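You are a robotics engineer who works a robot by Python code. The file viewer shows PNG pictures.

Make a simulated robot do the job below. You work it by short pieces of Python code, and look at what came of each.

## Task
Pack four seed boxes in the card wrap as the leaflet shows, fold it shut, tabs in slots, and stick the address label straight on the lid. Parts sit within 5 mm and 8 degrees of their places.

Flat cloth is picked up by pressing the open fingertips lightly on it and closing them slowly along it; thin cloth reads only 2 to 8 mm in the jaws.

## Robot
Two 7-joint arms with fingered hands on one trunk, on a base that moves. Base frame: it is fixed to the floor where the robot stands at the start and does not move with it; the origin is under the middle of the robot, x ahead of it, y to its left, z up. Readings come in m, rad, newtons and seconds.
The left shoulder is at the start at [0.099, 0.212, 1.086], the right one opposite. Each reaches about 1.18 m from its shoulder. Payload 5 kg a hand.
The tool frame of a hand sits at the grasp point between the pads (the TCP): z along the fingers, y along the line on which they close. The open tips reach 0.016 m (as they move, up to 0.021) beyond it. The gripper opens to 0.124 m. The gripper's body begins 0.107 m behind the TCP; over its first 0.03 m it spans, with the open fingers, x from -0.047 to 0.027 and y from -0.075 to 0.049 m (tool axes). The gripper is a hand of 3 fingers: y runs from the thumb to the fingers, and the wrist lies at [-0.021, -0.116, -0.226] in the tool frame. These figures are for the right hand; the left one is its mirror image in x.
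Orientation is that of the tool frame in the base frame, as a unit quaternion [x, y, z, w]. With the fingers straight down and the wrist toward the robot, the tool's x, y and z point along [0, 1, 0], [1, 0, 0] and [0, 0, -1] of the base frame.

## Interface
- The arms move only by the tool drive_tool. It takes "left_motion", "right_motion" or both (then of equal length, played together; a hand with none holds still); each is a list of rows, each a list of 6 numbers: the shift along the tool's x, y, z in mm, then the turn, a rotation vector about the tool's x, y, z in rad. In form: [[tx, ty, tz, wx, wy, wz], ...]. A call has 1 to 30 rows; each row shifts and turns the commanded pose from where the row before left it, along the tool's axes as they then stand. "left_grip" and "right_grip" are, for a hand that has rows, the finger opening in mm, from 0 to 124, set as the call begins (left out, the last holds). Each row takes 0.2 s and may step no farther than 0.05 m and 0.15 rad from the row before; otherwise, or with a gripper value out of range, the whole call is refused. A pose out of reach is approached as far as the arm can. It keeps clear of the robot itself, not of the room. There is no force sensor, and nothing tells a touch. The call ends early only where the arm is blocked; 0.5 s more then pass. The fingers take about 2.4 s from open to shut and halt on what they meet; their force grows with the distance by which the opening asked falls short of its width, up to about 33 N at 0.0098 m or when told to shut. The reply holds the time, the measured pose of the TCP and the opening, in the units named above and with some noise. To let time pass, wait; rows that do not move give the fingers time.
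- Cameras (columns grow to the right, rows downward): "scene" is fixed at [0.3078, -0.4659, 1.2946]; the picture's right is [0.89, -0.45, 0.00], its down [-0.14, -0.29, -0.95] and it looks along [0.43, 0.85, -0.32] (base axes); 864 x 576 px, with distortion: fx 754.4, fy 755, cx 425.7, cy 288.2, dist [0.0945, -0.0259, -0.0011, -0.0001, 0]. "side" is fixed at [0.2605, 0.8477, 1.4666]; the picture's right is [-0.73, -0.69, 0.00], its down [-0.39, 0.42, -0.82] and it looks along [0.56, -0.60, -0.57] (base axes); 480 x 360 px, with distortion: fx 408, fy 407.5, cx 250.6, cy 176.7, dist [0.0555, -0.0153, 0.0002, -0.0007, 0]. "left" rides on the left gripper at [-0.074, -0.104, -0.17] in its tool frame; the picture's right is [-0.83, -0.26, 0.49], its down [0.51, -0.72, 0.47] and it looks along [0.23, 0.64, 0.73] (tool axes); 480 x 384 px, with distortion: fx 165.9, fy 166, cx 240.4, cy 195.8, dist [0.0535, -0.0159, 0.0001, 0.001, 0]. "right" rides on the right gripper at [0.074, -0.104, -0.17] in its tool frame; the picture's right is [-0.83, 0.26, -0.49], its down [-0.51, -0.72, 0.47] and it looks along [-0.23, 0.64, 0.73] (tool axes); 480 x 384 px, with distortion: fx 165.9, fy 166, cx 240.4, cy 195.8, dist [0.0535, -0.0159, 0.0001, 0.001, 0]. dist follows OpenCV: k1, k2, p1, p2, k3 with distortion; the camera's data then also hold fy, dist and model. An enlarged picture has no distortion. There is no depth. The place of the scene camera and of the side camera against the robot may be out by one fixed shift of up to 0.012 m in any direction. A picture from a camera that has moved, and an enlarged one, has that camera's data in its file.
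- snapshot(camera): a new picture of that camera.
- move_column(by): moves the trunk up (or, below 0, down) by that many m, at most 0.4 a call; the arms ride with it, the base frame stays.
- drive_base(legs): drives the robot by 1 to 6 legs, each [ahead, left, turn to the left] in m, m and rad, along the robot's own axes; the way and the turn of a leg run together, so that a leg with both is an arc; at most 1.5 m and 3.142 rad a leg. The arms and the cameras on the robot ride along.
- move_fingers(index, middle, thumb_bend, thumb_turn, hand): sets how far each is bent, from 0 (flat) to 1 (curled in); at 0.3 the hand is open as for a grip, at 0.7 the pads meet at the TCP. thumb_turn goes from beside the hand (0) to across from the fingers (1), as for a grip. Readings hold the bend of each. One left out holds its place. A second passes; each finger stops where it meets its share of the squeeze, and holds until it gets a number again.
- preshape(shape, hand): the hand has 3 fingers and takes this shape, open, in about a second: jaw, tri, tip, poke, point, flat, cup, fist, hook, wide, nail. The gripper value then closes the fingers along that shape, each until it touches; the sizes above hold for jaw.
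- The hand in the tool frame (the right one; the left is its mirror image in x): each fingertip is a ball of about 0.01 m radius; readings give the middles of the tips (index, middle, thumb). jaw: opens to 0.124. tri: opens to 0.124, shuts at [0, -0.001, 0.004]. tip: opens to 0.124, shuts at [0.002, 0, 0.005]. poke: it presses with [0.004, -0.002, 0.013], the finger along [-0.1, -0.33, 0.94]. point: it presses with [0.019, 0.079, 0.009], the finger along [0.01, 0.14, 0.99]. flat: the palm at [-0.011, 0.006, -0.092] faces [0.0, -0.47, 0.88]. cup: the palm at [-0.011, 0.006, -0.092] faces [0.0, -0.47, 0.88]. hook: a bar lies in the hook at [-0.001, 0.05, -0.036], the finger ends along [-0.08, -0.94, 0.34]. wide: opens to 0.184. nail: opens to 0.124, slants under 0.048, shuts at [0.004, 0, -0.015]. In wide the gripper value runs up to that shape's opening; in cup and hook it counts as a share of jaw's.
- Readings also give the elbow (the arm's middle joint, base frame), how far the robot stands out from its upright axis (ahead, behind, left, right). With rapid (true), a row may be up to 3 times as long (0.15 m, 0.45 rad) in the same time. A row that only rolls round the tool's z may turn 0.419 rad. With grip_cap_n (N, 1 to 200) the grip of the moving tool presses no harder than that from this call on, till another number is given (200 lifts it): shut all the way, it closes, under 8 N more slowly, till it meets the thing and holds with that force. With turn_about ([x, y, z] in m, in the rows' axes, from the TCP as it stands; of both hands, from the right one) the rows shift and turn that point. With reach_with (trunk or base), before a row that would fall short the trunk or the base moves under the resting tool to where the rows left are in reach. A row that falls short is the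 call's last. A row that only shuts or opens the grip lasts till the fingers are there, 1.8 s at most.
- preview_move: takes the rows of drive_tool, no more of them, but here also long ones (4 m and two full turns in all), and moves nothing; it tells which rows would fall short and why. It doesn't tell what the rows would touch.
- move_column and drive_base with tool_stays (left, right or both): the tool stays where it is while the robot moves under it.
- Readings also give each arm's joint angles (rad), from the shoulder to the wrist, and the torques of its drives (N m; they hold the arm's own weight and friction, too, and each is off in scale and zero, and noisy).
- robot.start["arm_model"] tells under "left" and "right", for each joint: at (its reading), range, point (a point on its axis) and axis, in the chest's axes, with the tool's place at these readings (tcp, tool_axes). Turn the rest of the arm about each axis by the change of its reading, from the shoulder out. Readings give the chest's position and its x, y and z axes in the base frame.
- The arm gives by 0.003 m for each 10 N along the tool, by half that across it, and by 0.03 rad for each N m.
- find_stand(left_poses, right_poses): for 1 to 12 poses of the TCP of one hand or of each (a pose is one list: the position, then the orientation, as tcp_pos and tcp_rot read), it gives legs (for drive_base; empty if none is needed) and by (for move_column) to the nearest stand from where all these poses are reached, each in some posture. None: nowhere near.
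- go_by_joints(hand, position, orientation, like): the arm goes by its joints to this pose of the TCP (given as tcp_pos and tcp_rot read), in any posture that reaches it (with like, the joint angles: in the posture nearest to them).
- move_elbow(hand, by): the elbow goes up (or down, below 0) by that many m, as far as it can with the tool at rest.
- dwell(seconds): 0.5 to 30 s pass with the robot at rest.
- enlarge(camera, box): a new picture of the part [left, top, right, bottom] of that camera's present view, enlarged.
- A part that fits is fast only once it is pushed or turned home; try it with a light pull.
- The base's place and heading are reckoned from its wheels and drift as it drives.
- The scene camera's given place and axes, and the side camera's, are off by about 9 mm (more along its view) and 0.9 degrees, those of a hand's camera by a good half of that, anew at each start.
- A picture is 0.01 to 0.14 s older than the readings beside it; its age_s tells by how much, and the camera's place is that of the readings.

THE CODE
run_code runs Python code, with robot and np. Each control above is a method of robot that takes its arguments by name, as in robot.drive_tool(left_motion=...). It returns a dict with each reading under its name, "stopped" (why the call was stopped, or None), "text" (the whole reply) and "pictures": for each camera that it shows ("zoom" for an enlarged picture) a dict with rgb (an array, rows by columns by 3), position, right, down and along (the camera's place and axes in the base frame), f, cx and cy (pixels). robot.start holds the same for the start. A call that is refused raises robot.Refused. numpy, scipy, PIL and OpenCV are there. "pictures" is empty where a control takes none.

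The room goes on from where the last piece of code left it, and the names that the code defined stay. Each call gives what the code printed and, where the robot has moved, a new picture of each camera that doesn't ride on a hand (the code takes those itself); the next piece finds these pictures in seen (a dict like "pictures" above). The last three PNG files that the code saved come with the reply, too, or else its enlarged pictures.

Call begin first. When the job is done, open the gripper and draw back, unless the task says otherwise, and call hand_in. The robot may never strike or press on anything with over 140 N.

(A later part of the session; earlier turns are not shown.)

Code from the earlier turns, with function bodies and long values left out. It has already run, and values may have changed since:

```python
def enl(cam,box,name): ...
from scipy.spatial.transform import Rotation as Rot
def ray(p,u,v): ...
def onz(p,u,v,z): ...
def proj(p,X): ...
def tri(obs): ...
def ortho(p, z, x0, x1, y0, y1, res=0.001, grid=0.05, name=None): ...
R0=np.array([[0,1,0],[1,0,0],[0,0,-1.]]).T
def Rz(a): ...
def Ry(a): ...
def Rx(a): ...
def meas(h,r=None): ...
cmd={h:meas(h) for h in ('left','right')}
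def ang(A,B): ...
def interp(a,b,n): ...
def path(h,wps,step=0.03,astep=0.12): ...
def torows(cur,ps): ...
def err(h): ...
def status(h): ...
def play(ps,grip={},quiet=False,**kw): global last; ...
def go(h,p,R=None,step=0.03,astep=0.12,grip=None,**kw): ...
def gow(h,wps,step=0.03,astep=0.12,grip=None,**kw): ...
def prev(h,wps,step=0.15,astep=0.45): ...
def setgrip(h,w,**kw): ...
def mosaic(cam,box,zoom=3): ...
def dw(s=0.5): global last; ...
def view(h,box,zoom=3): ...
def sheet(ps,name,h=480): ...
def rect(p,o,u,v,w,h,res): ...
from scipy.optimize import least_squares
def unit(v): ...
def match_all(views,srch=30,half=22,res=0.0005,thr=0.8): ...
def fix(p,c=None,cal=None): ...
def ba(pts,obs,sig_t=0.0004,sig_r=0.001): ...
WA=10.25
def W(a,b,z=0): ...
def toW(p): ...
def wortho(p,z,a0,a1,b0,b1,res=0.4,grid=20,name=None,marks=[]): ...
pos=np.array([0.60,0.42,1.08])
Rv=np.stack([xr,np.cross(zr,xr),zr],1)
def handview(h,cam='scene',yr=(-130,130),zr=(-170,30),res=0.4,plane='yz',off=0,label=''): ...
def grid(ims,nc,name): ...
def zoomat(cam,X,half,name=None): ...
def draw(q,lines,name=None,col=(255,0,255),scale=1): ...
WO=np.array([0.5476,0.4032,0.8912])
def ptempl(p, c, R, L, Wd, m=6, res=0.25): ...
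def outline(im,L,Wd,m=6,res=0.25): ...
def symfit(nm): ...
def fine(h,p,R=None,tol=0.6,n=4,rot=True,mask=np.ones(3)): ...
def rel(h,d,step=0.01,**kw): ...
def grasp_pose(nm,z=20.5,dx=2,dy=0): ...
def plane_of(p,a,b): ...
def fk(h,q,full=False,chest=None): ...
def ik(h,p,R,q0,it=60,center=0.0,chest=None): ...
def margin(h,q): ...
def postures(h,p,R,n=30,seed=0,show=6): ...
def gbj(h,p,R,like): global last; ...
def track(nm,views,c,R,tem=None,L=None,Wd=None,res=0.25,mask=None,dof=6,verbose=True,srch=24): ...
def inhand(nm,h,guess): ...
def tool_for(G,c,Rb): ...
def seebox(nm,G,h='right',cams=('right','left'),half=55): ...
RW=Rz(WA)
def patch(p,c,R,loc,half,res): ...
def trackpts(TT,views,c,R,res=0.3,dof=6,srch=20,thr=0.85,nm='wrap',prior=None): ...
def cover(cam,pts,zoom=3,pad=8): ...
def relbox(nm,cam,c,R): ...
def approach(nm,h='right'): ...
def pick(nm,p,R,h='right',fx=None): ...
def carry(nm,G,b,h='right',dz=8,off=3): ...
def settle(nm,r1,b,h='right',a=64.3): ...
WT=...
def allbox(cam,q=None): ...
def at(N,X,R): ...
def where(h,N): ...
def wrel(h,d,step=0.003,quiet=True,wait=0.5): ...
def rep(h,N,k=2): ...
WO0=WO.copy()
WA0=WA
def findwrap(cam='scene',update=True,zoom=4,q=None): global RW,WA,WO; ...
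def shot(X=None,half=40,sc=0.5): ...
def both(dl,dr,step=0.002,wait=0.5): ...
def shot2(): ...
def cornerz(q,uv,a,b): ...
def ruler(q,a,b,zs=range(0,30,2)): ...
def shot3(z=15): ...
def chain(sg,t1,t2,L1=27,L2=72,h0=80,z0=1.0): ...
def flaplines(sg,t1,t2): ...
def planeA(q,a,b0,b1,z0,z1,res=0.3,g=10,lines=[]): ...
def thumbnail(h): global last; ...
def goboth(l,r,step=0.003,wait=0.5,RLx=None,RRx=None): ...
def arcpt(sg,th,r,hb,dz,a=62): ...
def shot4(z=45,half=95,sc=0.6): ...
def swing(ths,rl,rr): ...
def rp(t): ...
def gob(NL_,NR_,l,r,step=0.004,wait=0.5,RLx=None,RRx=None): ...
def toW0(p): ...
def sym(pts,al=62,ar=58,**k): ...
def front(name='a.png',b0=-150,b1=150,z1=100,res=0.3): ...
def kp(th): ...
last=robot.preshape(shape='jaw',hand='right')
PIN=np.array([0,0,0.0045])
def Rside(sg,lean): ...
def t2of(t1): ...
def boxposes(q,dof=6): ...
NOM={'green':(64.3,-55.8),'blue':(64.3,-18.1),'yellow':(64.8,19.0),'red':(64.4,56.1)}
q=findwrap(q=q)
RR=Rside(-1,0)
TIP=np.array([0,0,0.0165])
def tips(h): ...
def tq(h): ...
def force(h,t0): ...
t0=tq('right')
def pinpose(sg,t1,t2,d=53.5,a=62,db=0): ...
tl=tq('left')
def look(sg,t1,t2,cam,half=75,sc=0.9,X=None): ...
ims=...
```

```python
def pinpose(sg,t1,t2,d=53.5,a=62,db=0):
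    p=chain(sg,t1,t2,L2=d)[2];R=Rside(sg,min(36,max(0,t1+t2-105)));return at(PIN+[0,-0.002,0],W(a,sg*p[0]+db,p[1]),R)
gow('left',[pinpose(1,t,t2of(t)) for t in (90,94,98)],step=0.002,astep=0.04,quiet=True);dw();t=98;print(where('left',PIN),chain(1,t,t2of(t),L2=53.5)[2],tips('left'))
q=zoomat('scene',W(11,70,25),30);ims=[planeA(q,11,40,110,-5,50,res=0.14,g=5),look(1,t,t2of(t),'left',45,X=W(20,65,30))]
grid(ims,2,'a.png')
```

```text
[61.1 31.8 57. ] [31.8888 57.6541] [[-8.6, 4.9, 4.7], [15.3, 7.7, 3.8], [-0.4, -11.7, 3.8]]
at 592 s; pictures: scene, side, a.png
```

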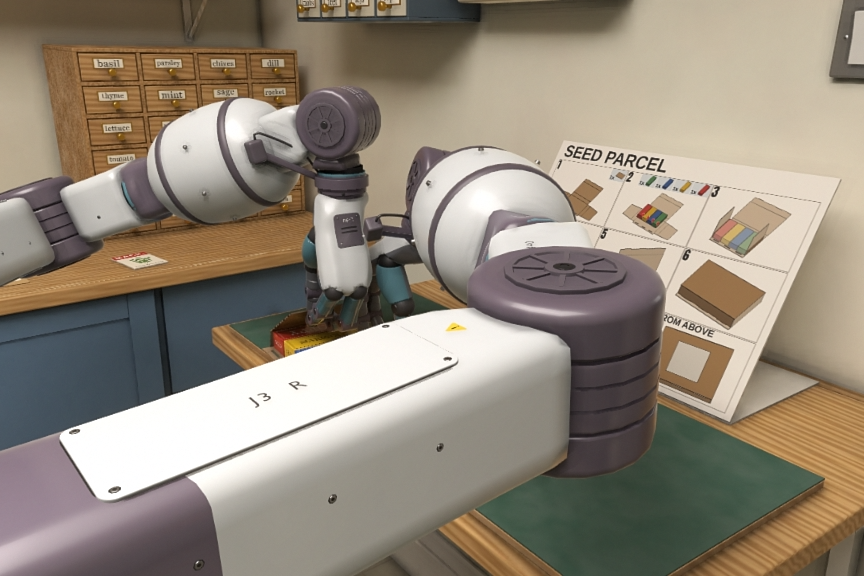

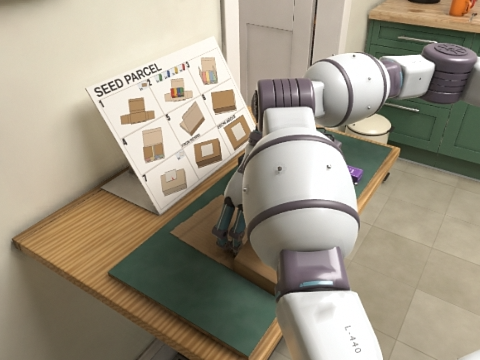

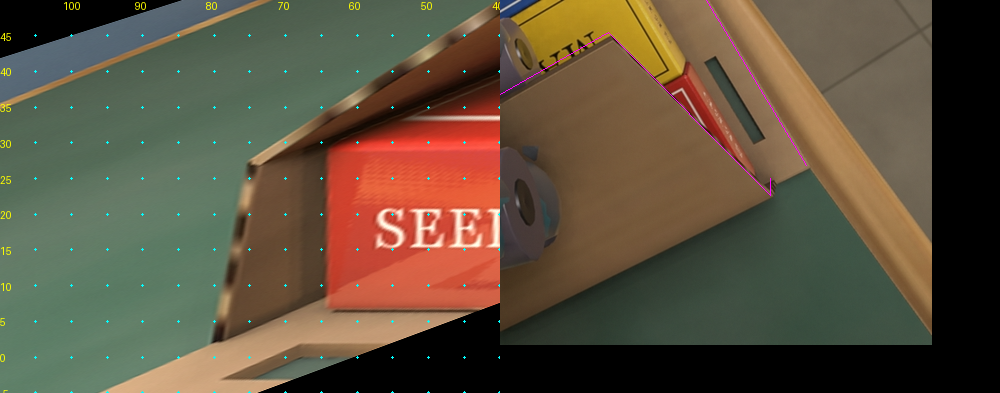

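```python
def unpinch(h,sg):
    gow(h,[pinpose(sg,t,53) for t in (88,80,73)],step=0.003,astep=0.05,quiet=True)
    setgrip(h,30,quiet=True);dw()
    wrel(h,[0,-sg*20,34],step=0.008,wait=0)
    wrel(h,[0,0,30],step=0.01,wait=0)
unpinch('left',1)
gow('left',[at(PIN,W(60,190,140),Rside(1,0))],step=0.02,quiet=True)
wrel('right',[0,0,135],step=0.015,wait=0)
gow('right',[at(PIN,W(60,-150,140),Rside(-1,0))],step=0.02,grip=70,quiet=True);dw()
q=findwrap();boxposes(q,3);front('a.png',b0=-170,b1=130,res=0.35);
```

```text
fail wrap 1
track fail green 0
track fail blue 0
track fail yellow 0
red W [64.2 56.  26. ] yaw/pitch/roll [0.12 0.   0.  ] n Counter({0: 18}) rms 0.06
at 607 s; pictures: scene, side, a.png
```

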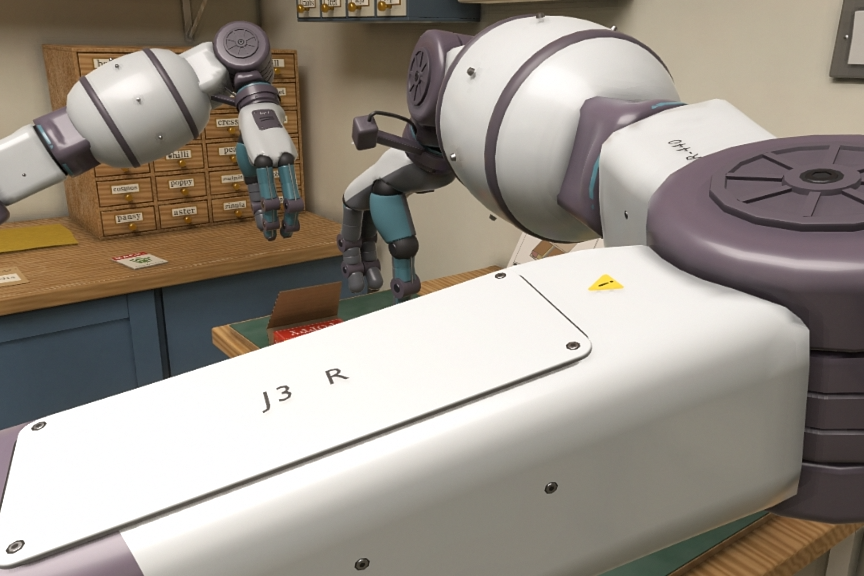

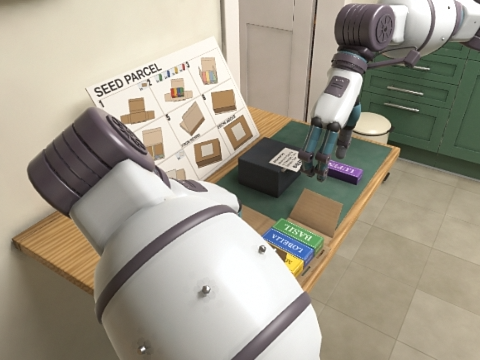

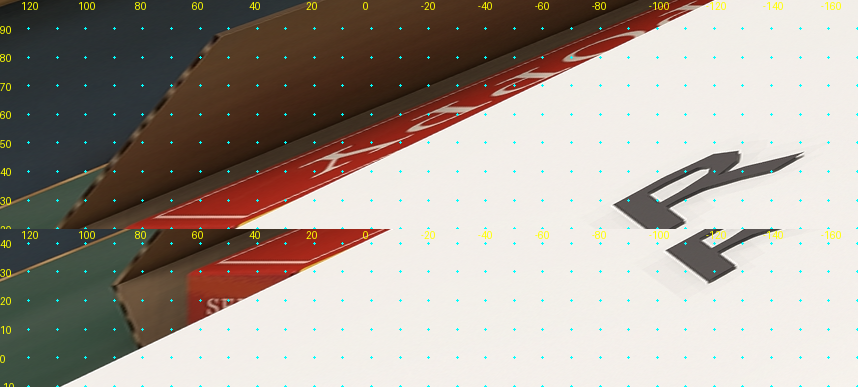

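```python
RL=Rside(1,0)
gow('left',[at(TIP,W(160,190,140),RL),at(TIP,W(160,0,140),RL)],step=0.02,grip=80,quiet=True)
gow('left',[at(TIP,W(160,0,8),RL)],step=0.012,quiet=True);dw()
t0=tq('left')
for i in range(5):
    wrel('left',[0,0,-2.5]);F=force('left',t0);print(where('left',TIP),F)
    if F[2]>8: break
def t2of(t1): return 69-25*t1/98
def pinpose(sg,t1,t2,d=53.5,a=62,db=0):
    p=chain(sg,t1,t2,L2=d)[2];R=Rside(sg,min(29,max(0,t1+t2-105)));return at(PIN+[0,-0.002,0],W(a,sg*p[0]+db,p[1]),R)
gow('right',[at(PIN,W(62,-128,110),Rside(-1,0))],step=0.02,quiet=True)
gow('right',[at(PIN,W(62,-128,51),Rside(-1,0))],step=0.008,quiet=True);dw()
ims=[look(-1,0,52,'right')]
gow('right',[pinpose(-1,0,69)],step=0.004,quiet=True);dw()
setgrip('right',0,grip_cap_n=8,quiet=True);dw();print(tips('right'))
ims+=[look(-1,0,69,'right')]
grid(ims,2,'a.png')
```

```text
[162.4   0.4   4.6] [-0.9  1.1  0.5]
[159.9  -0.3   3.4] [0.3 0.4 1. ]
[159.2   2.2   2.2] [0.  0.8 6.1]
[158.8   1.4   2. ] [ 0.6  0.2 10.5]
[[8.8, 9.0, 4.8], [-15.5, 8.5, 5.8], [-0.3, -11.7, 2.7]]
at 627 s; pictures: scene, side, a.png
```

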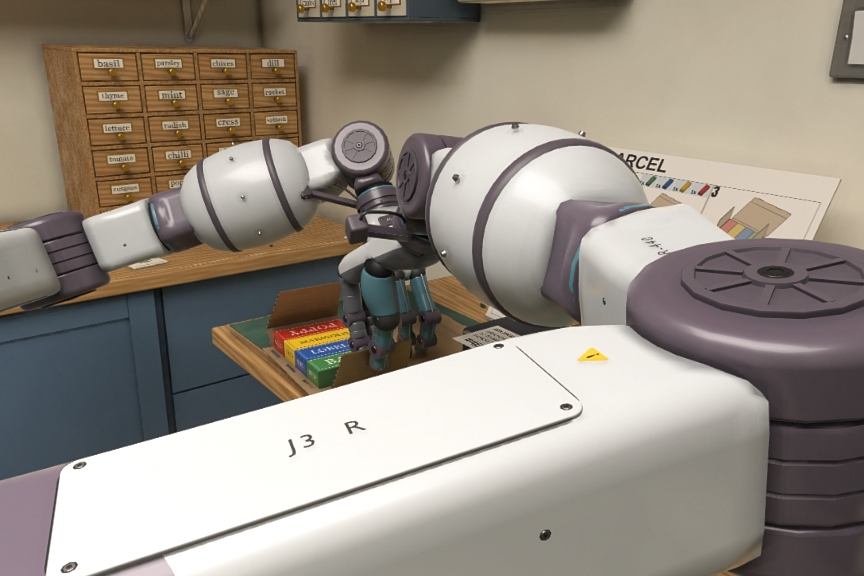

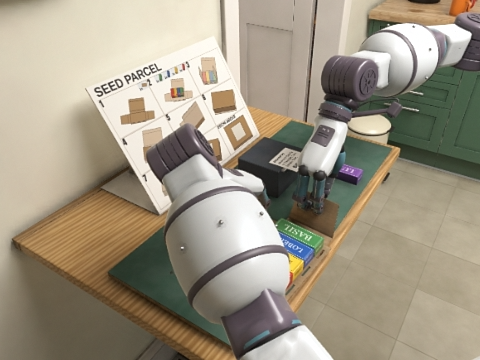

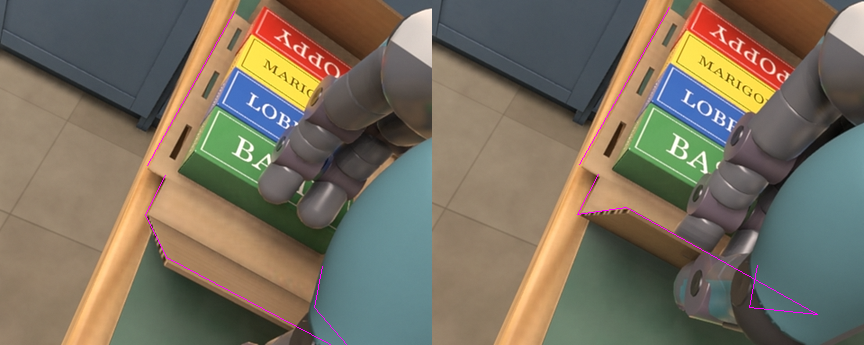

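```python
ims=[]
for ts in((8,16,24,32,40),(48,56,65,72,79,85)):
    gow('right',[pinpose(-1,t,t2of(t)) for t in ts],step=0.003,astep=0.04,quiet=True);dw();t=ts[-1];print(where('right',PIN),chain(1,t,t2of(t),L2=53.5)[2],tips('right'))
    ims+=[look(-1,t,t2of(t),'right',60,X=W(20,-65,30))]
ims+=[look(-1,t,t2of(t),'side',45,X=W(20,-35,40))]
grid(ims,3,'a.png');print(last['right_joint angles'])
```

```text
[ 62.  -92.   70.7] [92.5022 71.2261] [[9.6, 7.5, 4.5], [-15.5, 8.2, 3.6], [0.7, -10.7, 3.3]]
[ 62.2 -45.9  66. ] [46.3358 67.4573] [[9.6, 7.5, 4.5], [-16.2, 7.1, 3.6], [0.9, -11.7, 2.4]]
[2.473, -0.209, -1.607, 1.265, 1.881, -1.389, -0.195]
at 636 s; pictures: scene, side, a.png
```

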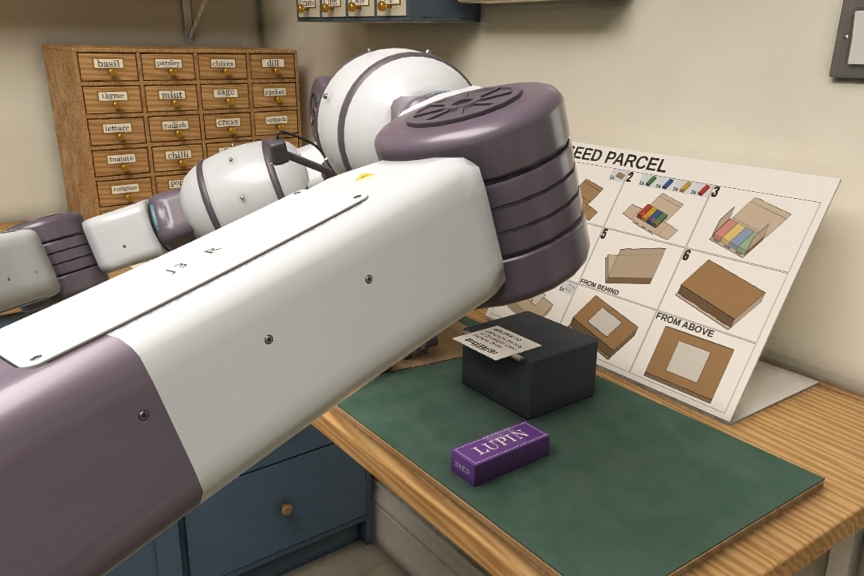

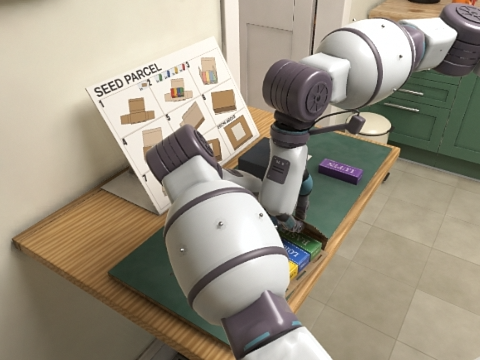

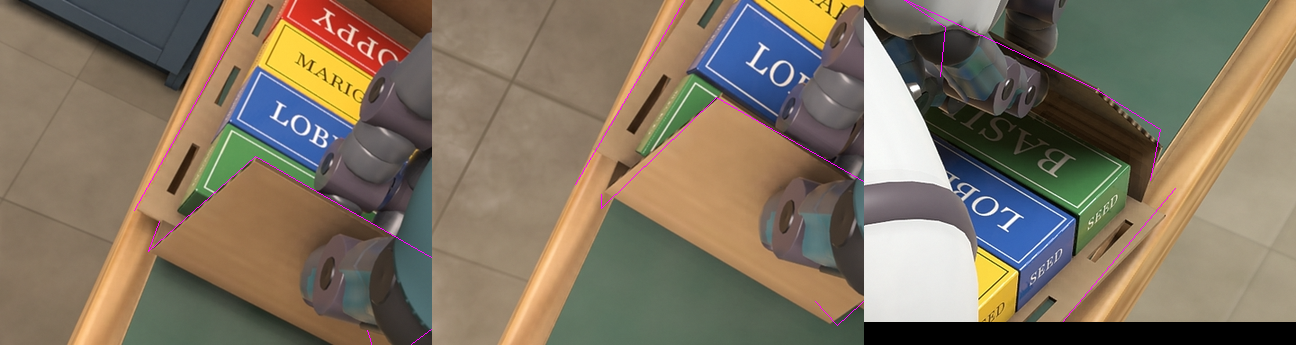

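```python
gow('right',[pinpose(-1,t,t2of(t)) for t in (90,94,98)],step=0.002,astep=0.04,quiet=True);dw();t=98;print(where('right',PIN),chain(1,t,t2of(t),L2=53.5)[2])
ims=[look(-1,t,t2of(t),'right',45,X=W(20,-65,30)),planeA(zoomat('side',W(11,-65,25),25),11,-100,-40,-5,50,res=0.16,g=5)]
grid(ims,2,'a.png')
```

```text
[ 64.  -33.8  60.7] [34.0838 60.6751]
at 639 s; pictures: scene, side, a.png
```

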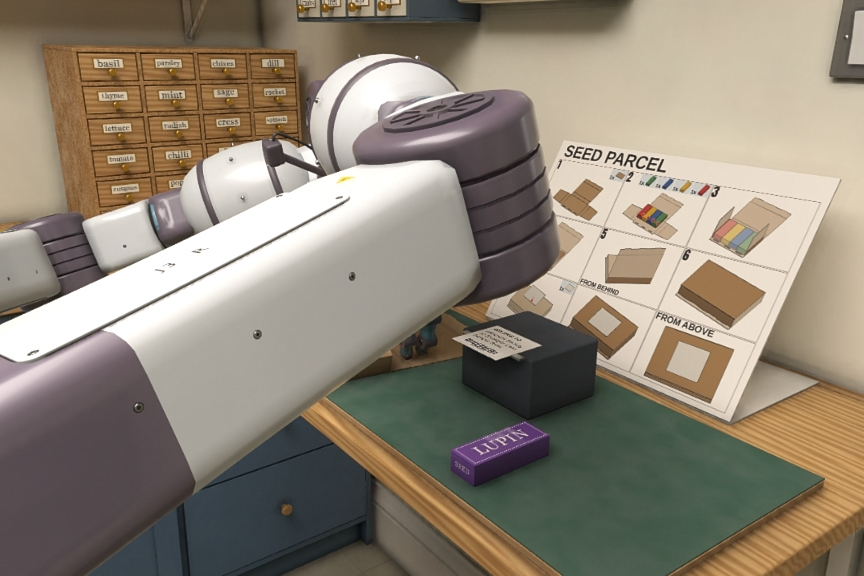

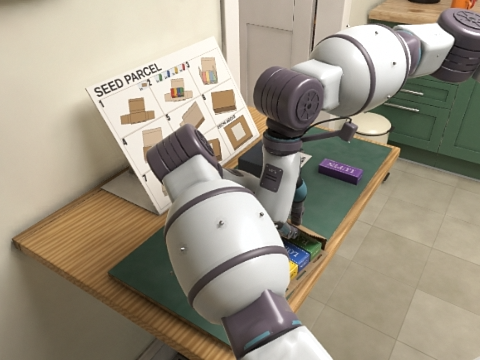

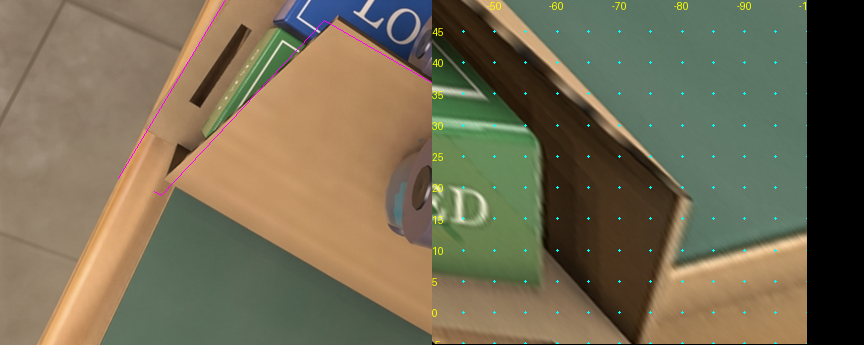

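```python
gow('right',[pinpose(-1,t,t2) for t,t2 in ((92,48),(86,52))],step=0.003,astep=0.05,quiet=True)
setgrip('right',30,quiet=True);dw()
wrel('right',[0,14,36],step=0.008,wait=0);wrel('right',[0,0,35],step=0.01,wait=0)
gow('right',[at(PIN,W(60,-150,150),Rside(-1,0))],step=0.02,quiet=True);dw()
def findwrap2(cam,guess=(0,0,0),update=True,zoom=3):
    global WO,WA,RW
    q=cover(cam,[W(-15,110),W(-15,-110),W(120,110,26),W(120,-110)],zoom)
    c=W(guess[0],guess[1],2.1);R=RW@Rz(guess[2])
    w=trackpts([w for w in WT if w[0][0]<10],[q],c,R,dof=3,srch=45,thr=0.7)
    if w is not None and update:
        WO=np.array([w[0][0],w[0][1],WO0[2]]);WA=np.degrees(np.arctan2(w[1][1,0],w[1][0,0]));RW=Rz(WA)
        print('wrap now',(Rz(WA0).T@(WO-WO0)*1000).round(1),round(WA-WA0,2))
    return q
q=findwrap2('right',(0,12,-4),update=False)
wortho(q,2.1,-40,140,-120,120,0.3,20,'a.png');
```

```text
wrap W [ 3.3 16.   2.1] ypr [-3.39  0.    0.  ] n 7 med 0.08
at 648 s; pictures: scene, side, a.png
```

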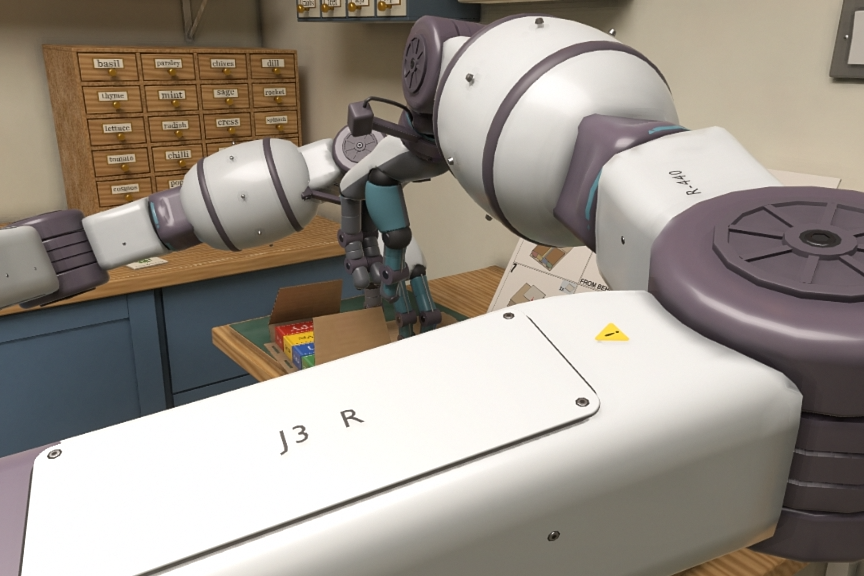

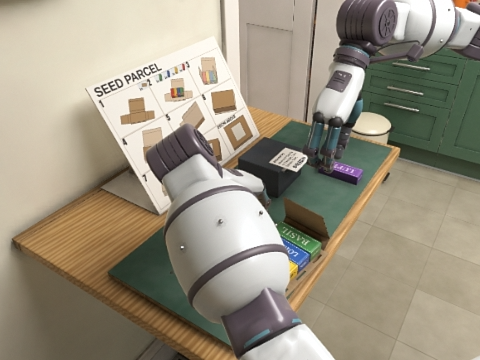

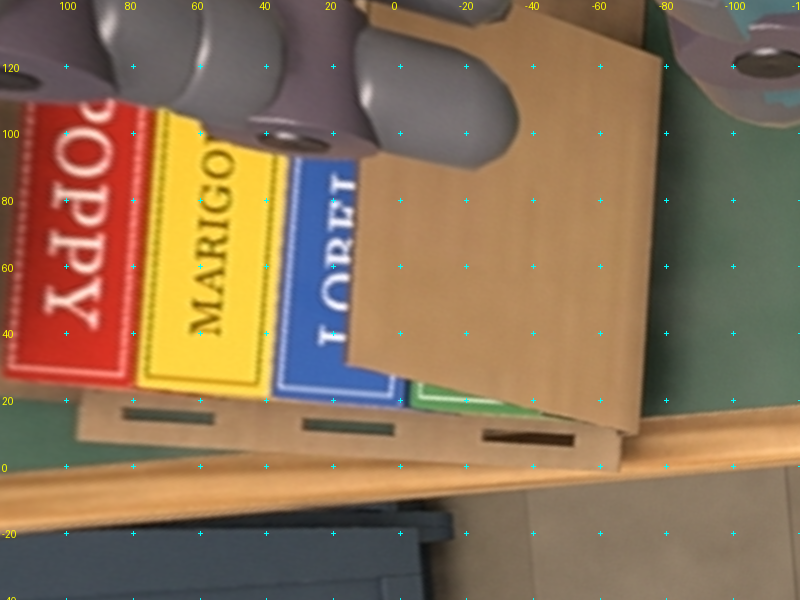

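```python
uv1=proj(q,W(10.1,-71.1,2.1))[0];uv2=proj(q,W(31.1,15.9,2.1))[0]
q2=findwrap2('right',(3,16,-3.4))
def fitchain(q,sg,uv1,uv2):
    def f(x):
        p0,p1,p2=chain(sg,*x);return np.r_[proj(q,W(11,sg*p1[0],p1[1]))[0]-uv1,proj(q,W(19,sg*p2[0],p2[1]))[0]-uv2]
    s=least_squares(f,[50,50]);print(s.x.round(1),s.fun.round(1));return s.x
x=fitchain(q,-1,uv1,uv2)
for i in range(4):
    wrel('left',[0,0,-2.5]);F=force('left',t0);print(where('left',TIP),F,tips('left'))
    if F[2]>22: break
look(-1,*x,'right',60,X=W(20,-65,30)).save('a.png')
```

```text
wrap W [ 3.3 16.   2.1] ypr [-3.39  0.    0.  ] n 7 med 0.09
wrap now [-7.9  9.8  0. ] -8.35
[49.2 60.6] [-0.  -0.1 -0.5 -0.2]
[157.5  -7.2   1.9] [ 1.9  0.4 17.8] [[-7.7, 49.2, 4.9], [16.2, 49.3, 4.2], [1.0, -50.8, 3.9]]
[157.6  -7.3   2. ] [ 5.5  0.4 22. ] [[-7.7, 49.2, 4.9], [16.2, 49.3, 4.2], [-0.4, -50.9, 1.9]]
[157.8  -7.4   2.1] [ 2.   0.9 25.3] [[-7.7, 49.2, 4.9], [15.7, 49.6, 5.5], [0.3, -51.6, 4.4]]
at 651 s; pictures: scene, side, a.png
```

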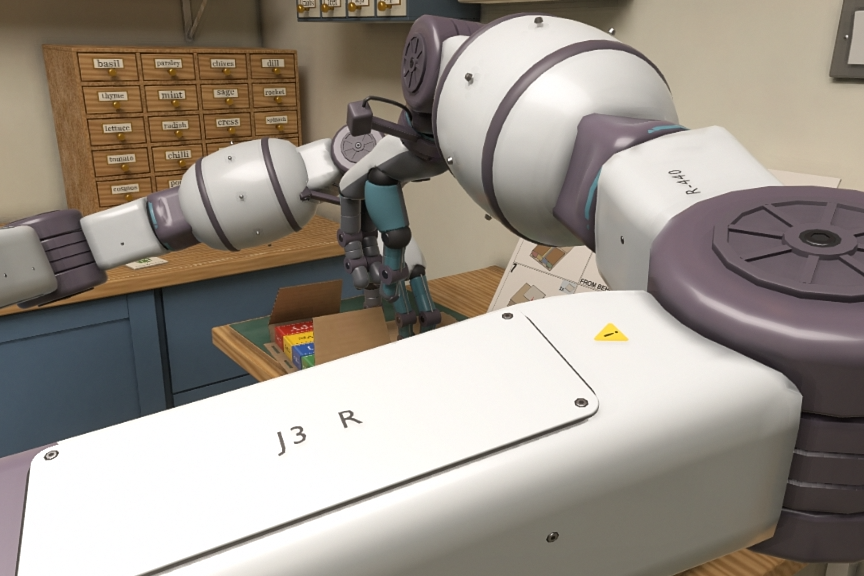

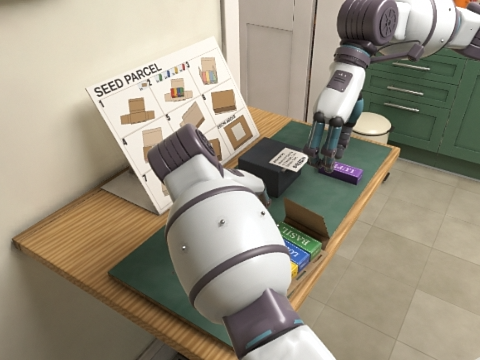

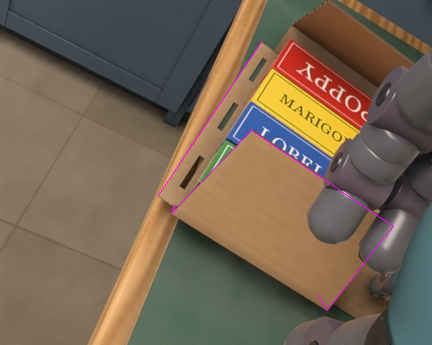

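```python
def pinpose(sg,t1,t2,d=53.5,a=70,db=0):
    p=chain(sg,t1,t2,L2=d)[2];R=Rside(sg,min(35,max(0,t1+t2-108)));return at(PIN+[0,-0.002,0],W(a,sg*p[0]+db,p[1]),R)
gow('right',[pinpose(-1,49.2,60.6,d=115)],step=0.015,grip=40,quiet=True);dw()
gow('right',[pinpose(-1,49.2,60.6)],step=0.006,quiet=True);dw()
setgrip('right',0,grip_cap_n=8,quiet=True);dw();print(tips('right'))
ims=[look(-1,49.2,60.6,'right',60,X=W(20,-65,30))]
gow('right',[pinpose(-1,t,t2) for t,t2 in((57,61),(65,60),(73,59),(80,58),(86,57))],step=0.003,astep=0.04,quiet=True);dw()
ims+=[look(-1,86,57,'right',60,X=W(20,-65,30))]
q=findwrap2('right',update=False)
grid(ims,2,'a.png')
```

```text
[[8.1, 7.4, 6.3], [-16.2, 8.7, 4.2], [0.9, -11.2, 3.9]]
wrap W [ 0.2 -1.3  2.1] ypr [0.03 0.   0.  ] n 7 med 0.05
at 665 s; pictures: scene, side, a.png
```

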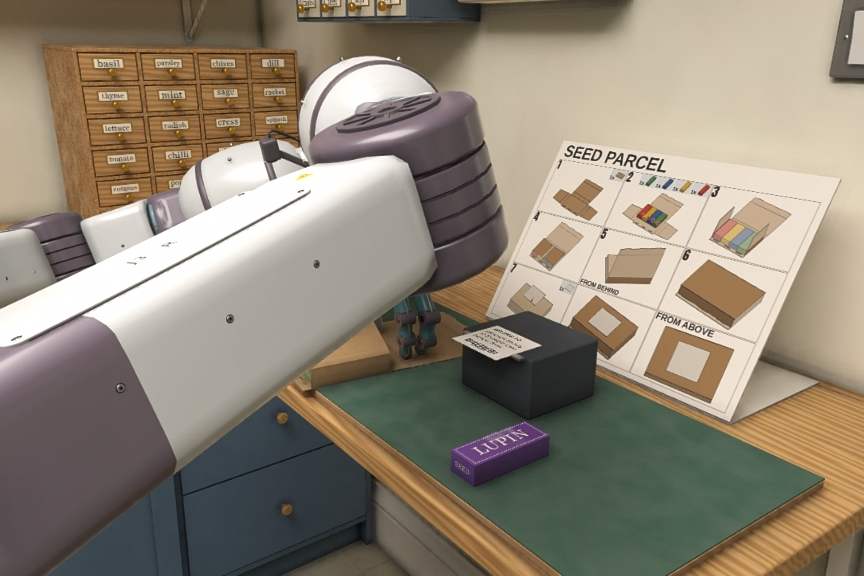

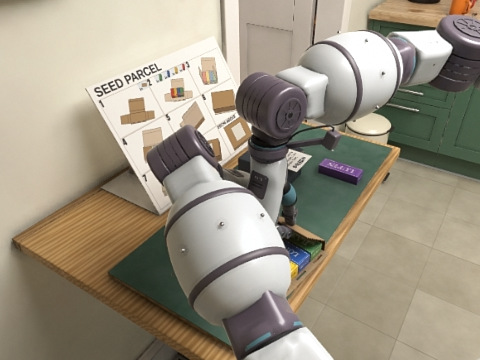

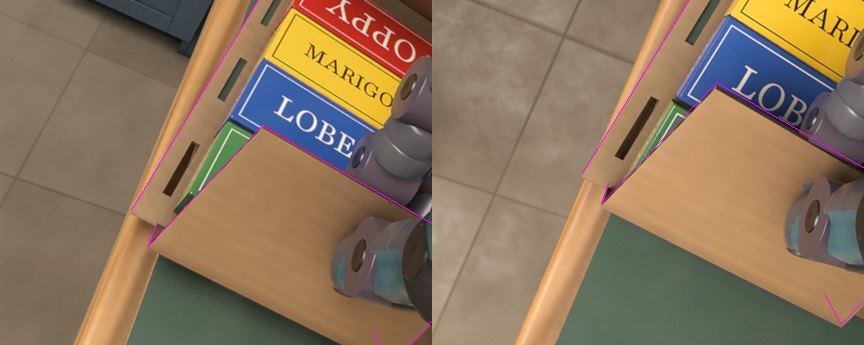

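```python
gow('right',[pinpose(-1,t,t2) for t,t2 in((92,55),(96,54),(99.5,53))],step=0.002,astep=0.04,quiet=True);dw()
ims=[look(-1,99.5,53,'right',45,X=W(20,-65,30)),planeA(zoomat('scene',W(11,-65,25),30),11,-110,-40,-5,50,res=0.16,g=5)]
gow('right',[pinpose(-1,t,t2) for t,t2 in ((90,56),(80,58),(70,60))],step=0.003,astep=0.05,quiet=True)
setgrip('right',30,quiet=True);dw()
wrel('right',[0,20,34],step=0.008,wait=0);wrel('right',[0,0,35],step=0.01,wait=0)
gow('right',[at(PIN,W(40,-260,150),Rside(-1,0))],step=0.02,quiet=True)
wrel('left',[0,0,150],step=0.012,wait=0)
gow('left',[at(PIN,W(60,170,150),Rside(1,0))],step=0.02,quiet=True)
last=robot.move_elbow(hand='right',by=-0.12);dw();print(last['right_elbow'])
grid(ims,2,'a.png')
q=findwrap2('scene',zoom=4);boxposes(q,3);front('b.png',b0=-130,b1=130,res=0.3);
```

```text
[0.5585, -0.34, 1.0449]
wrap W [-1.7 -1.6  2.1] ypr [-0.22  0.    0.  ] n 6 med 0.06
wrap now [-9.8  8.5  0. ] -8.56
track fail green 0
track fail blue 2
track fail yellow 3
red W [65.3 58.1 26. ] yaw/pitch/roll [-0.92  0.    0.  ] n Counter({0: 10}) rms 0.06
at 686 s; pictures: scene, side, a.png, b.png
```

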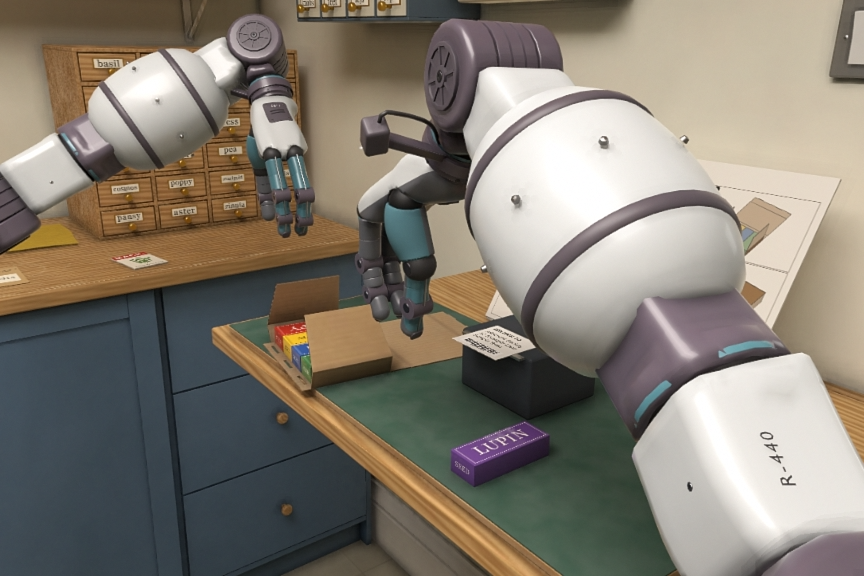

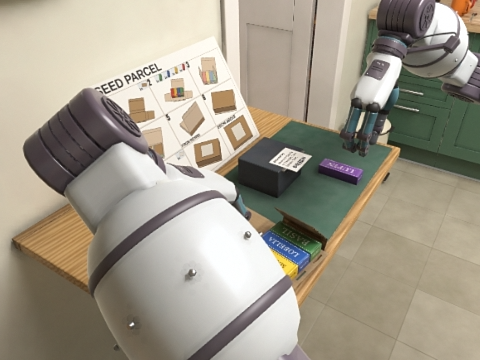

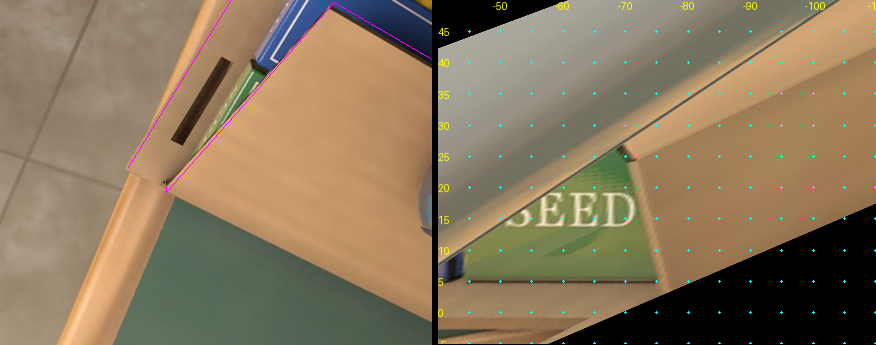

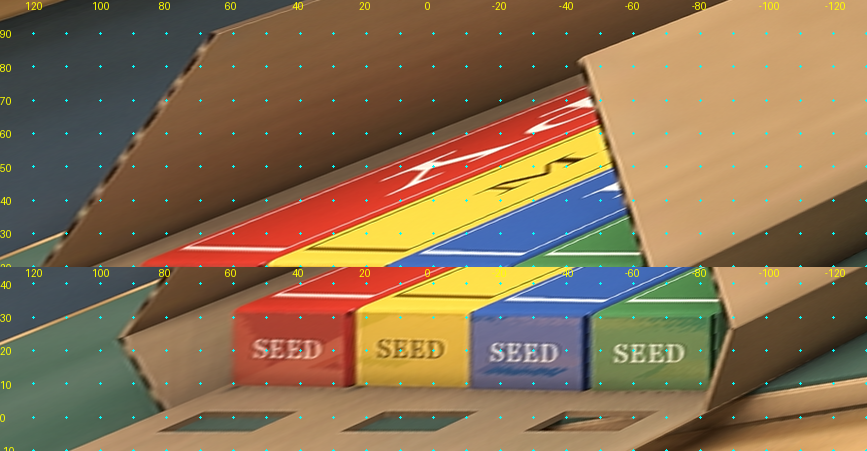

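```python
gow('left',[(W(15,74,135),RW@R0)],step=0.02,astep=0.1,quiet=True);dw()
def measure(cam,zoom=4):
    q=cover(cam,[W(-10,110),W(-10,-110),W(120,110,60),W(120,-110,60)],zoom)
    w=trackpts([w for w in WT if w[0][0]<10],[q],W(0,0,2.1),RW,dof=3,srch=30,thr=0.7)
    for nm,b in NOM.items():
        t=track(nm,[q],W(*b,26),RW,dof=3,srch=40,verbose=False)
        if t is not None and w is not None: print(nm,(w[1].T@(t[0]-w[0])*1000+[0,0,2.1]).round(1),Rot.from_matrix(w[1].T@t[1]).as_euler('ZYX',degrees=True).round(1))
    return q
q=measure('left')
wortho(q,26,-20,130,-110,110,0.25,10,'a.png');
```

```text
wrap W [-0.  -0.8  2.1] ypr [0.02 0.   0.  ] n 7 med 0.07
track fail green 3
blue [ 64.5 -16.6  26. ] [-0.7  0.   0. ]
yellow [65.2 20.4 26. ] [-0.8  0.   0. ]
red [65.3 57.9 26. ] [-0.7  0.   0. ]
at 690 s; pictures: scene, side, a.png
```

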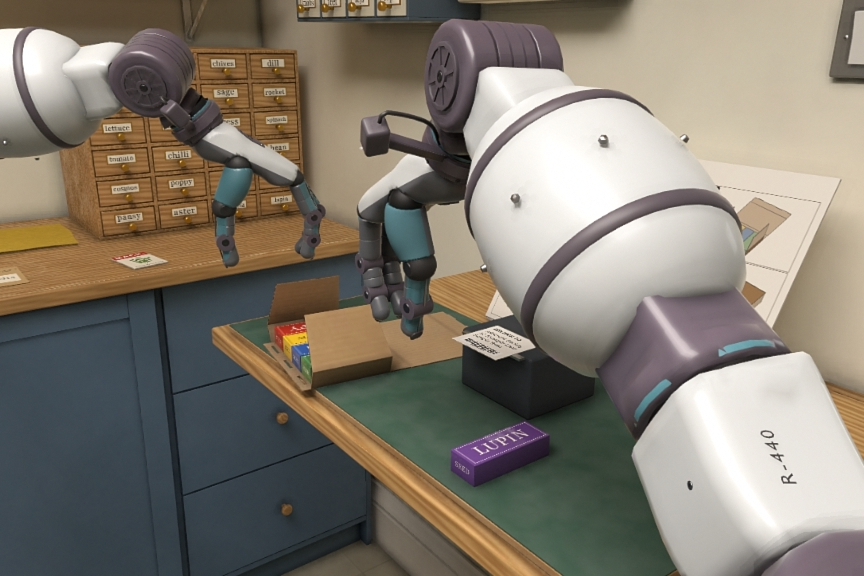

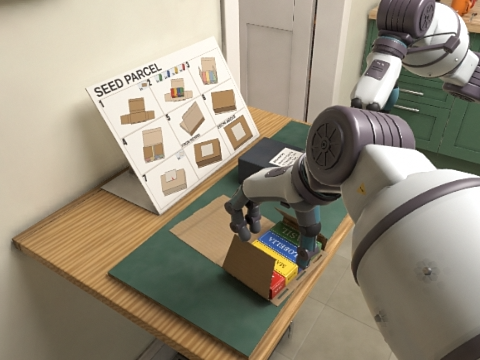

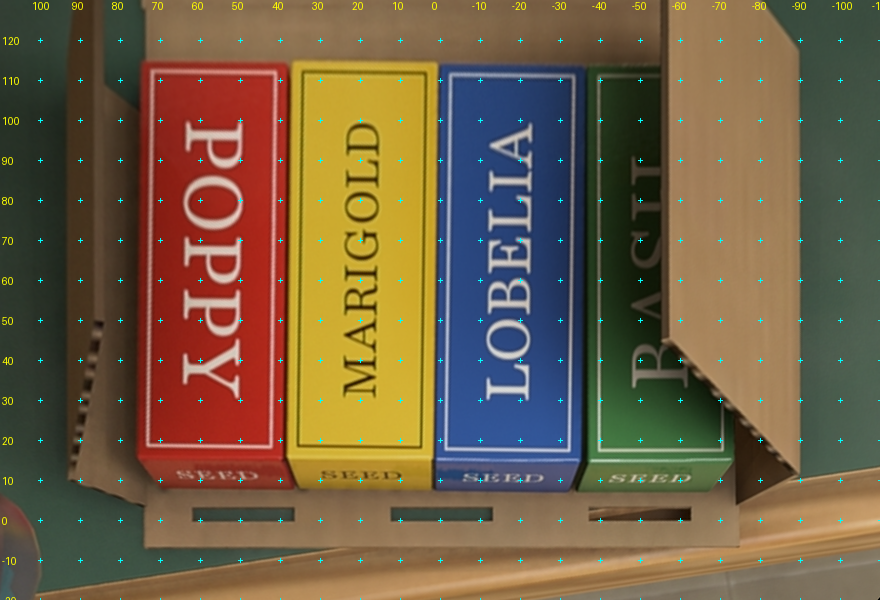

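```python
gow('right',[at(PIN,W(40,-380,170),Rside(-1,0))],step=0.03,quiet=True)
go('left',pos+[0,0,0.03],Rv)
def shape(h,s,t=2.0):
    global last
    last=robot.preshape(shape=s,hand=h);dw(t)
def fingers(h,t=2.0,**k):
    global last
    last=robot.move_fingers(hand=h,**k);dw(t)
ims=[]
shape('left','poke');ims.append(handview('left',yr=(-90,150),zr=(-140,20),res=0.45,label='poke'))
shape('left','flat',3);ims.append(handview('left',yr=(-90,150),zr=(-140,20),res=0.45,label='flat'))
shape('left','nail',3);setgrip('left',30,quiet=True);dw()
fingers('left',3,thumb_turn=0.0,thumb_bend=0.2);ims.append(handview('left',yr=(-90,150),zr=(-140,20),res=0.45,label='nail30 thumb aside'))
ims.append(handview('left',yr=(0,80),zr=(-48,5),res=0.15,label='index'))
grid(ims,2,'a.png')
```

```text
left t=693.7 pos [0.6007 0.4207 1.108 ] err mm [ 0.7  0.7 -2. ] deg [-0.1 -0.1 -0.2] w 0.0781 q [ 1.71  1.44 -0.47  1.98  1.78 -1.48  0.31]
poke 0.0 [[-0.0051, 0.0022, 0.0035], [0.0136, -0.0039, -0.0574], [-0.0077, -0.0045, -0.05]] [0.7, 0.93, 1.0, 1.0]
flat 0.0 [[-0.0167, 0.1141, -0.0242], [0.0144, 0.1306, -0.0237], [-0.0514, 0.0689, -0.0582]] [0.02, 0.0, 0.7, 0.0]
nail30 thumb aside 0.0879 [[-0.0041, 0.0257, -0.0153], [0.0132, -0.0035, -0.0574], [-0.0188, -0.076, 0.0]] [0.71, 0.93, 0.34, 0.93]
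index 0.0879 [[-0.0041, 0.0257, -0.0153], [0.0132, -0.0035, -0.0574], [-0.0188, -0.076, 0.0]] [0.71, 0.93, 0.34, 0.93]
at 713 s; pictures: scene, side, a.png
```

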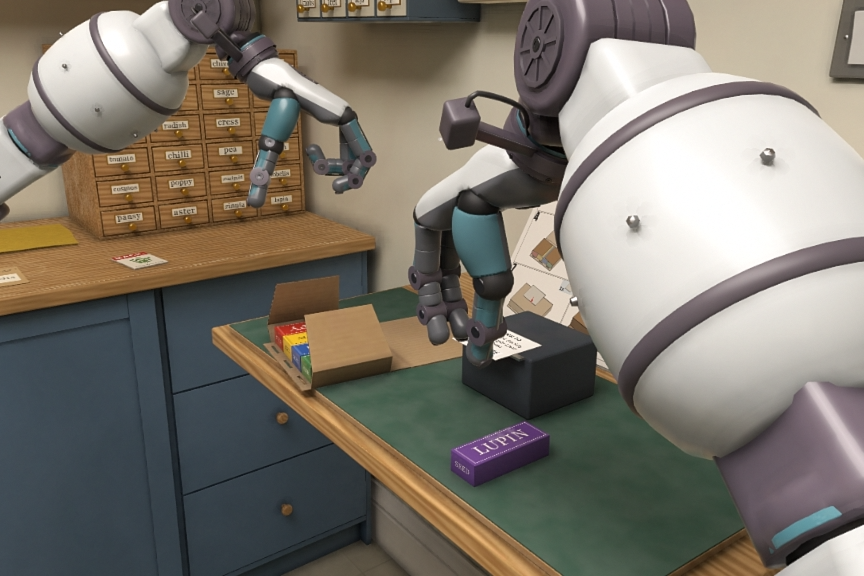

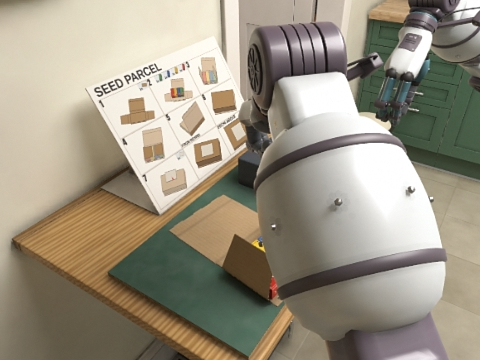

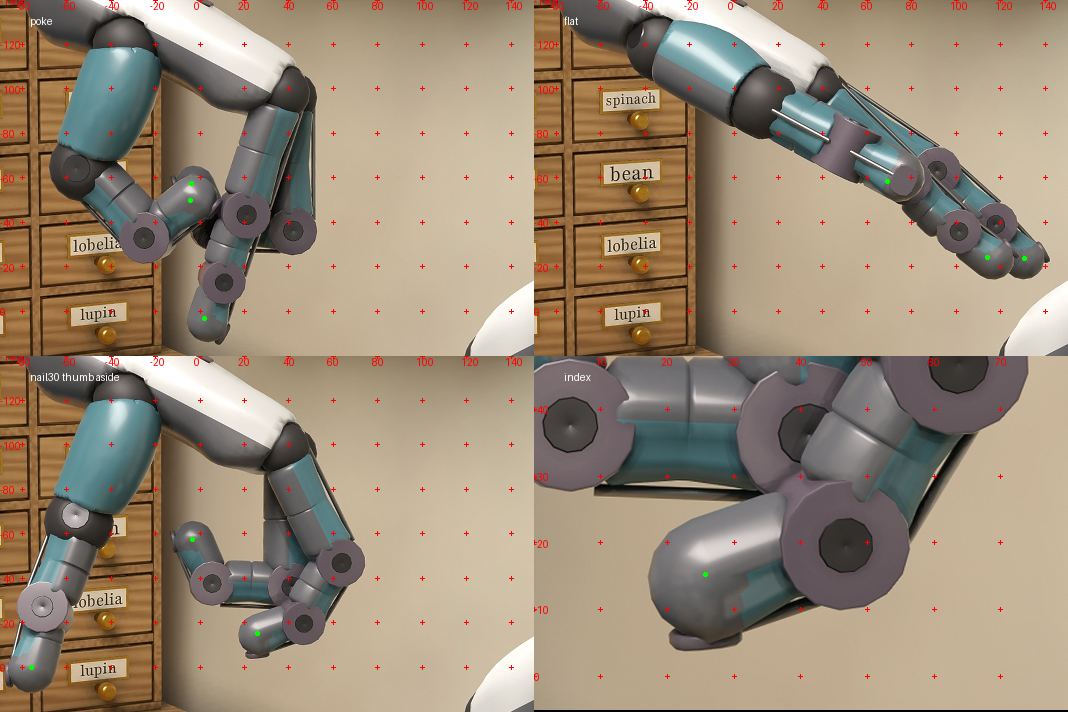

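```python
shape('left','poke',2.5);shape('right','poke',2.5)
print(tips('left'),tips('right'))
PL=np.array(last['left_fingertips'][0]);PR=np.array(last['right_fingertips'][0])
RLp=RW@Rx(-20)@R0;RRp=RW@Rx(20)@R0
print(toW(W(0,0,0)+RLp[:,2]),toW(W(0,0,0)+RRp[:,2]))
prev('left',[at(PL,W(64,125,130),RLp),at(PL,W(64,115,18),RLp),at(PL,W(64,86,18),RLp),at(PL,W(64,35,38),RLp)])
prev('right',[at(PR,W(50,-200,150),RRp),at(PR,W(64,-115,130),RRp),at(PR,W(64,-115,18),RRp),at(PR,W(64,-86,18),RRp),at(PR,W(64,-35,38),RRp)])
gow('left',[at(PL,W(64,125,160),RLp)],astep=0.1,quiet=True)
gow('right',[at(PR,W(50,-200,160),RRp),at(PR,W(64,-115,130),RRp)],astep=0.1,quiet=True)
gob(PL,PR,[(64,116,18)],[(64,-112,18)],step=0.012,RLx=RLp,RRx=RRp)
```

```text
[[-5.3, 1.0, 4.2], [13.6, -4.3, -56.4], [-9.5, -3.6, -49.8]] [[5.1, 1.4, 3.6], [-12.8, -4.1, -56.2], [8.6, -5.9, -49.3]]
[  -0.     -342.0201 -939.6926] [   0.      342.0201 -939.6926]
every row is in reach
left fingertips at the last pose, as now bent (base frame): [[0.599, 0.448, 0.929], [0.593, 0.486, 0.981], [0.593, 0.463, 0.982]]
every row is in reach
right fingertips at the last pose, as now bent (base frame): [[0.601, 0.377, 0.93], [0.597, 0.34, 0.98], [0.595, 0.362, 0.981]]
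L [ 63.3 116.2  17.5] R [  63.9 -113.3   17.7]
at 731 s; pictures: scene, side
```

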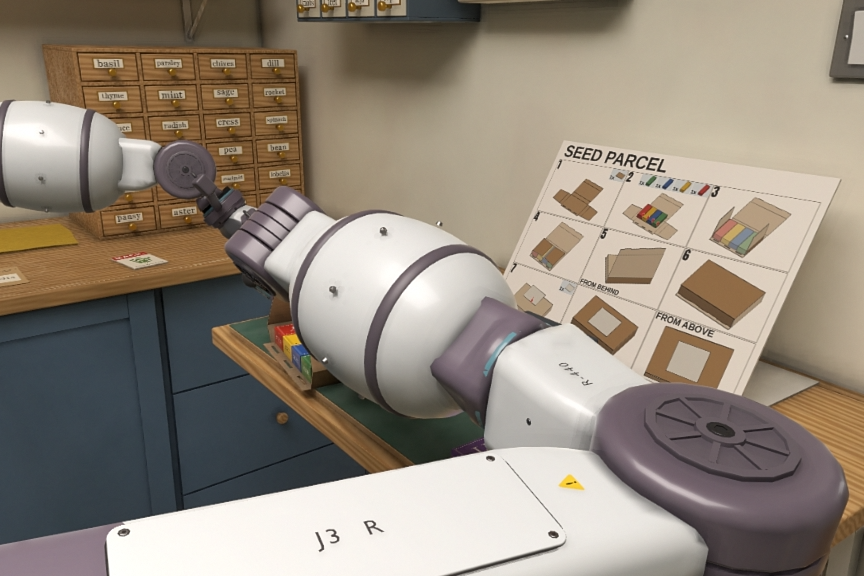

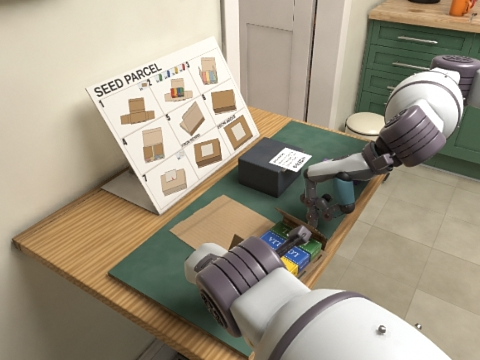

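```python
print(last['right_elbow'],last['left_elbow'])
tl,tr=tq('left'),tq('right');ims=[]
def pk(l,r,z=18,zr=None):
    gob(PL,PR,[(64,l,z)],[(64,-r,z if zr is None else zr)],step=0.002,RLx=RLp,RRx=RRp);print('   F',force('left',tl),force('right',tr),tips('left')[0],tips('right')[0])
def fv(cam,half=70,t=None):
    q=zoomat(cam,W(25,0,30),half);return draw(q,[[W(0,81,2),W(0,-81,2)]]+(flaplines(1,*t)+flaplines(-1,*t) if t else []),scale=0.9)
pk(102,100);pk(95,95);ims.append(fv('left'))
pk(90,90);ims.append(fv('left'));pk(87,87);ims.append(fv('left',t=(100,56)))
grid(ims,3,'a.png')
```

```text
[0.5784, -0.2381, 1.0606] [0.0376, 0.6829, 1.1716]
L [ 63.8 102.8  16.7] R [  62.6 -100.7   17.2]
   F [-1.1  0.8  0.3] [0.5 1.3 0.4] [-5.3, 1.0, 4.2] [5.0, -0.1, 3.7]
L [65.1 96.3 17.4] R [ 63.  -95.   16.8]
   F [-1.   0.9  0.5] [1.4 1.5 0.4] [-5.3, 1.0, 4.2] [5.0, -0.1, 3.7]
L [63.7 90.8 18.7] R [ 64.3 -90.9  17.5]
   F [-1.4  1.2 -0.3] [ 1.   1.4 -0.6] [-4.0, 1.2, 4.1] [4.9, 0.9, 4.1]
L [63.8 86.3 17.5] R [ 63.2 -87.9  17.5]
   F [-1.3  3.1  1.1] [ 0.4 -0.1  0.9] [-4.0, 1.2, 4.1] [4.6, 1.6, 4.1]
at 738 s; pictures: scene, side, a.png
```

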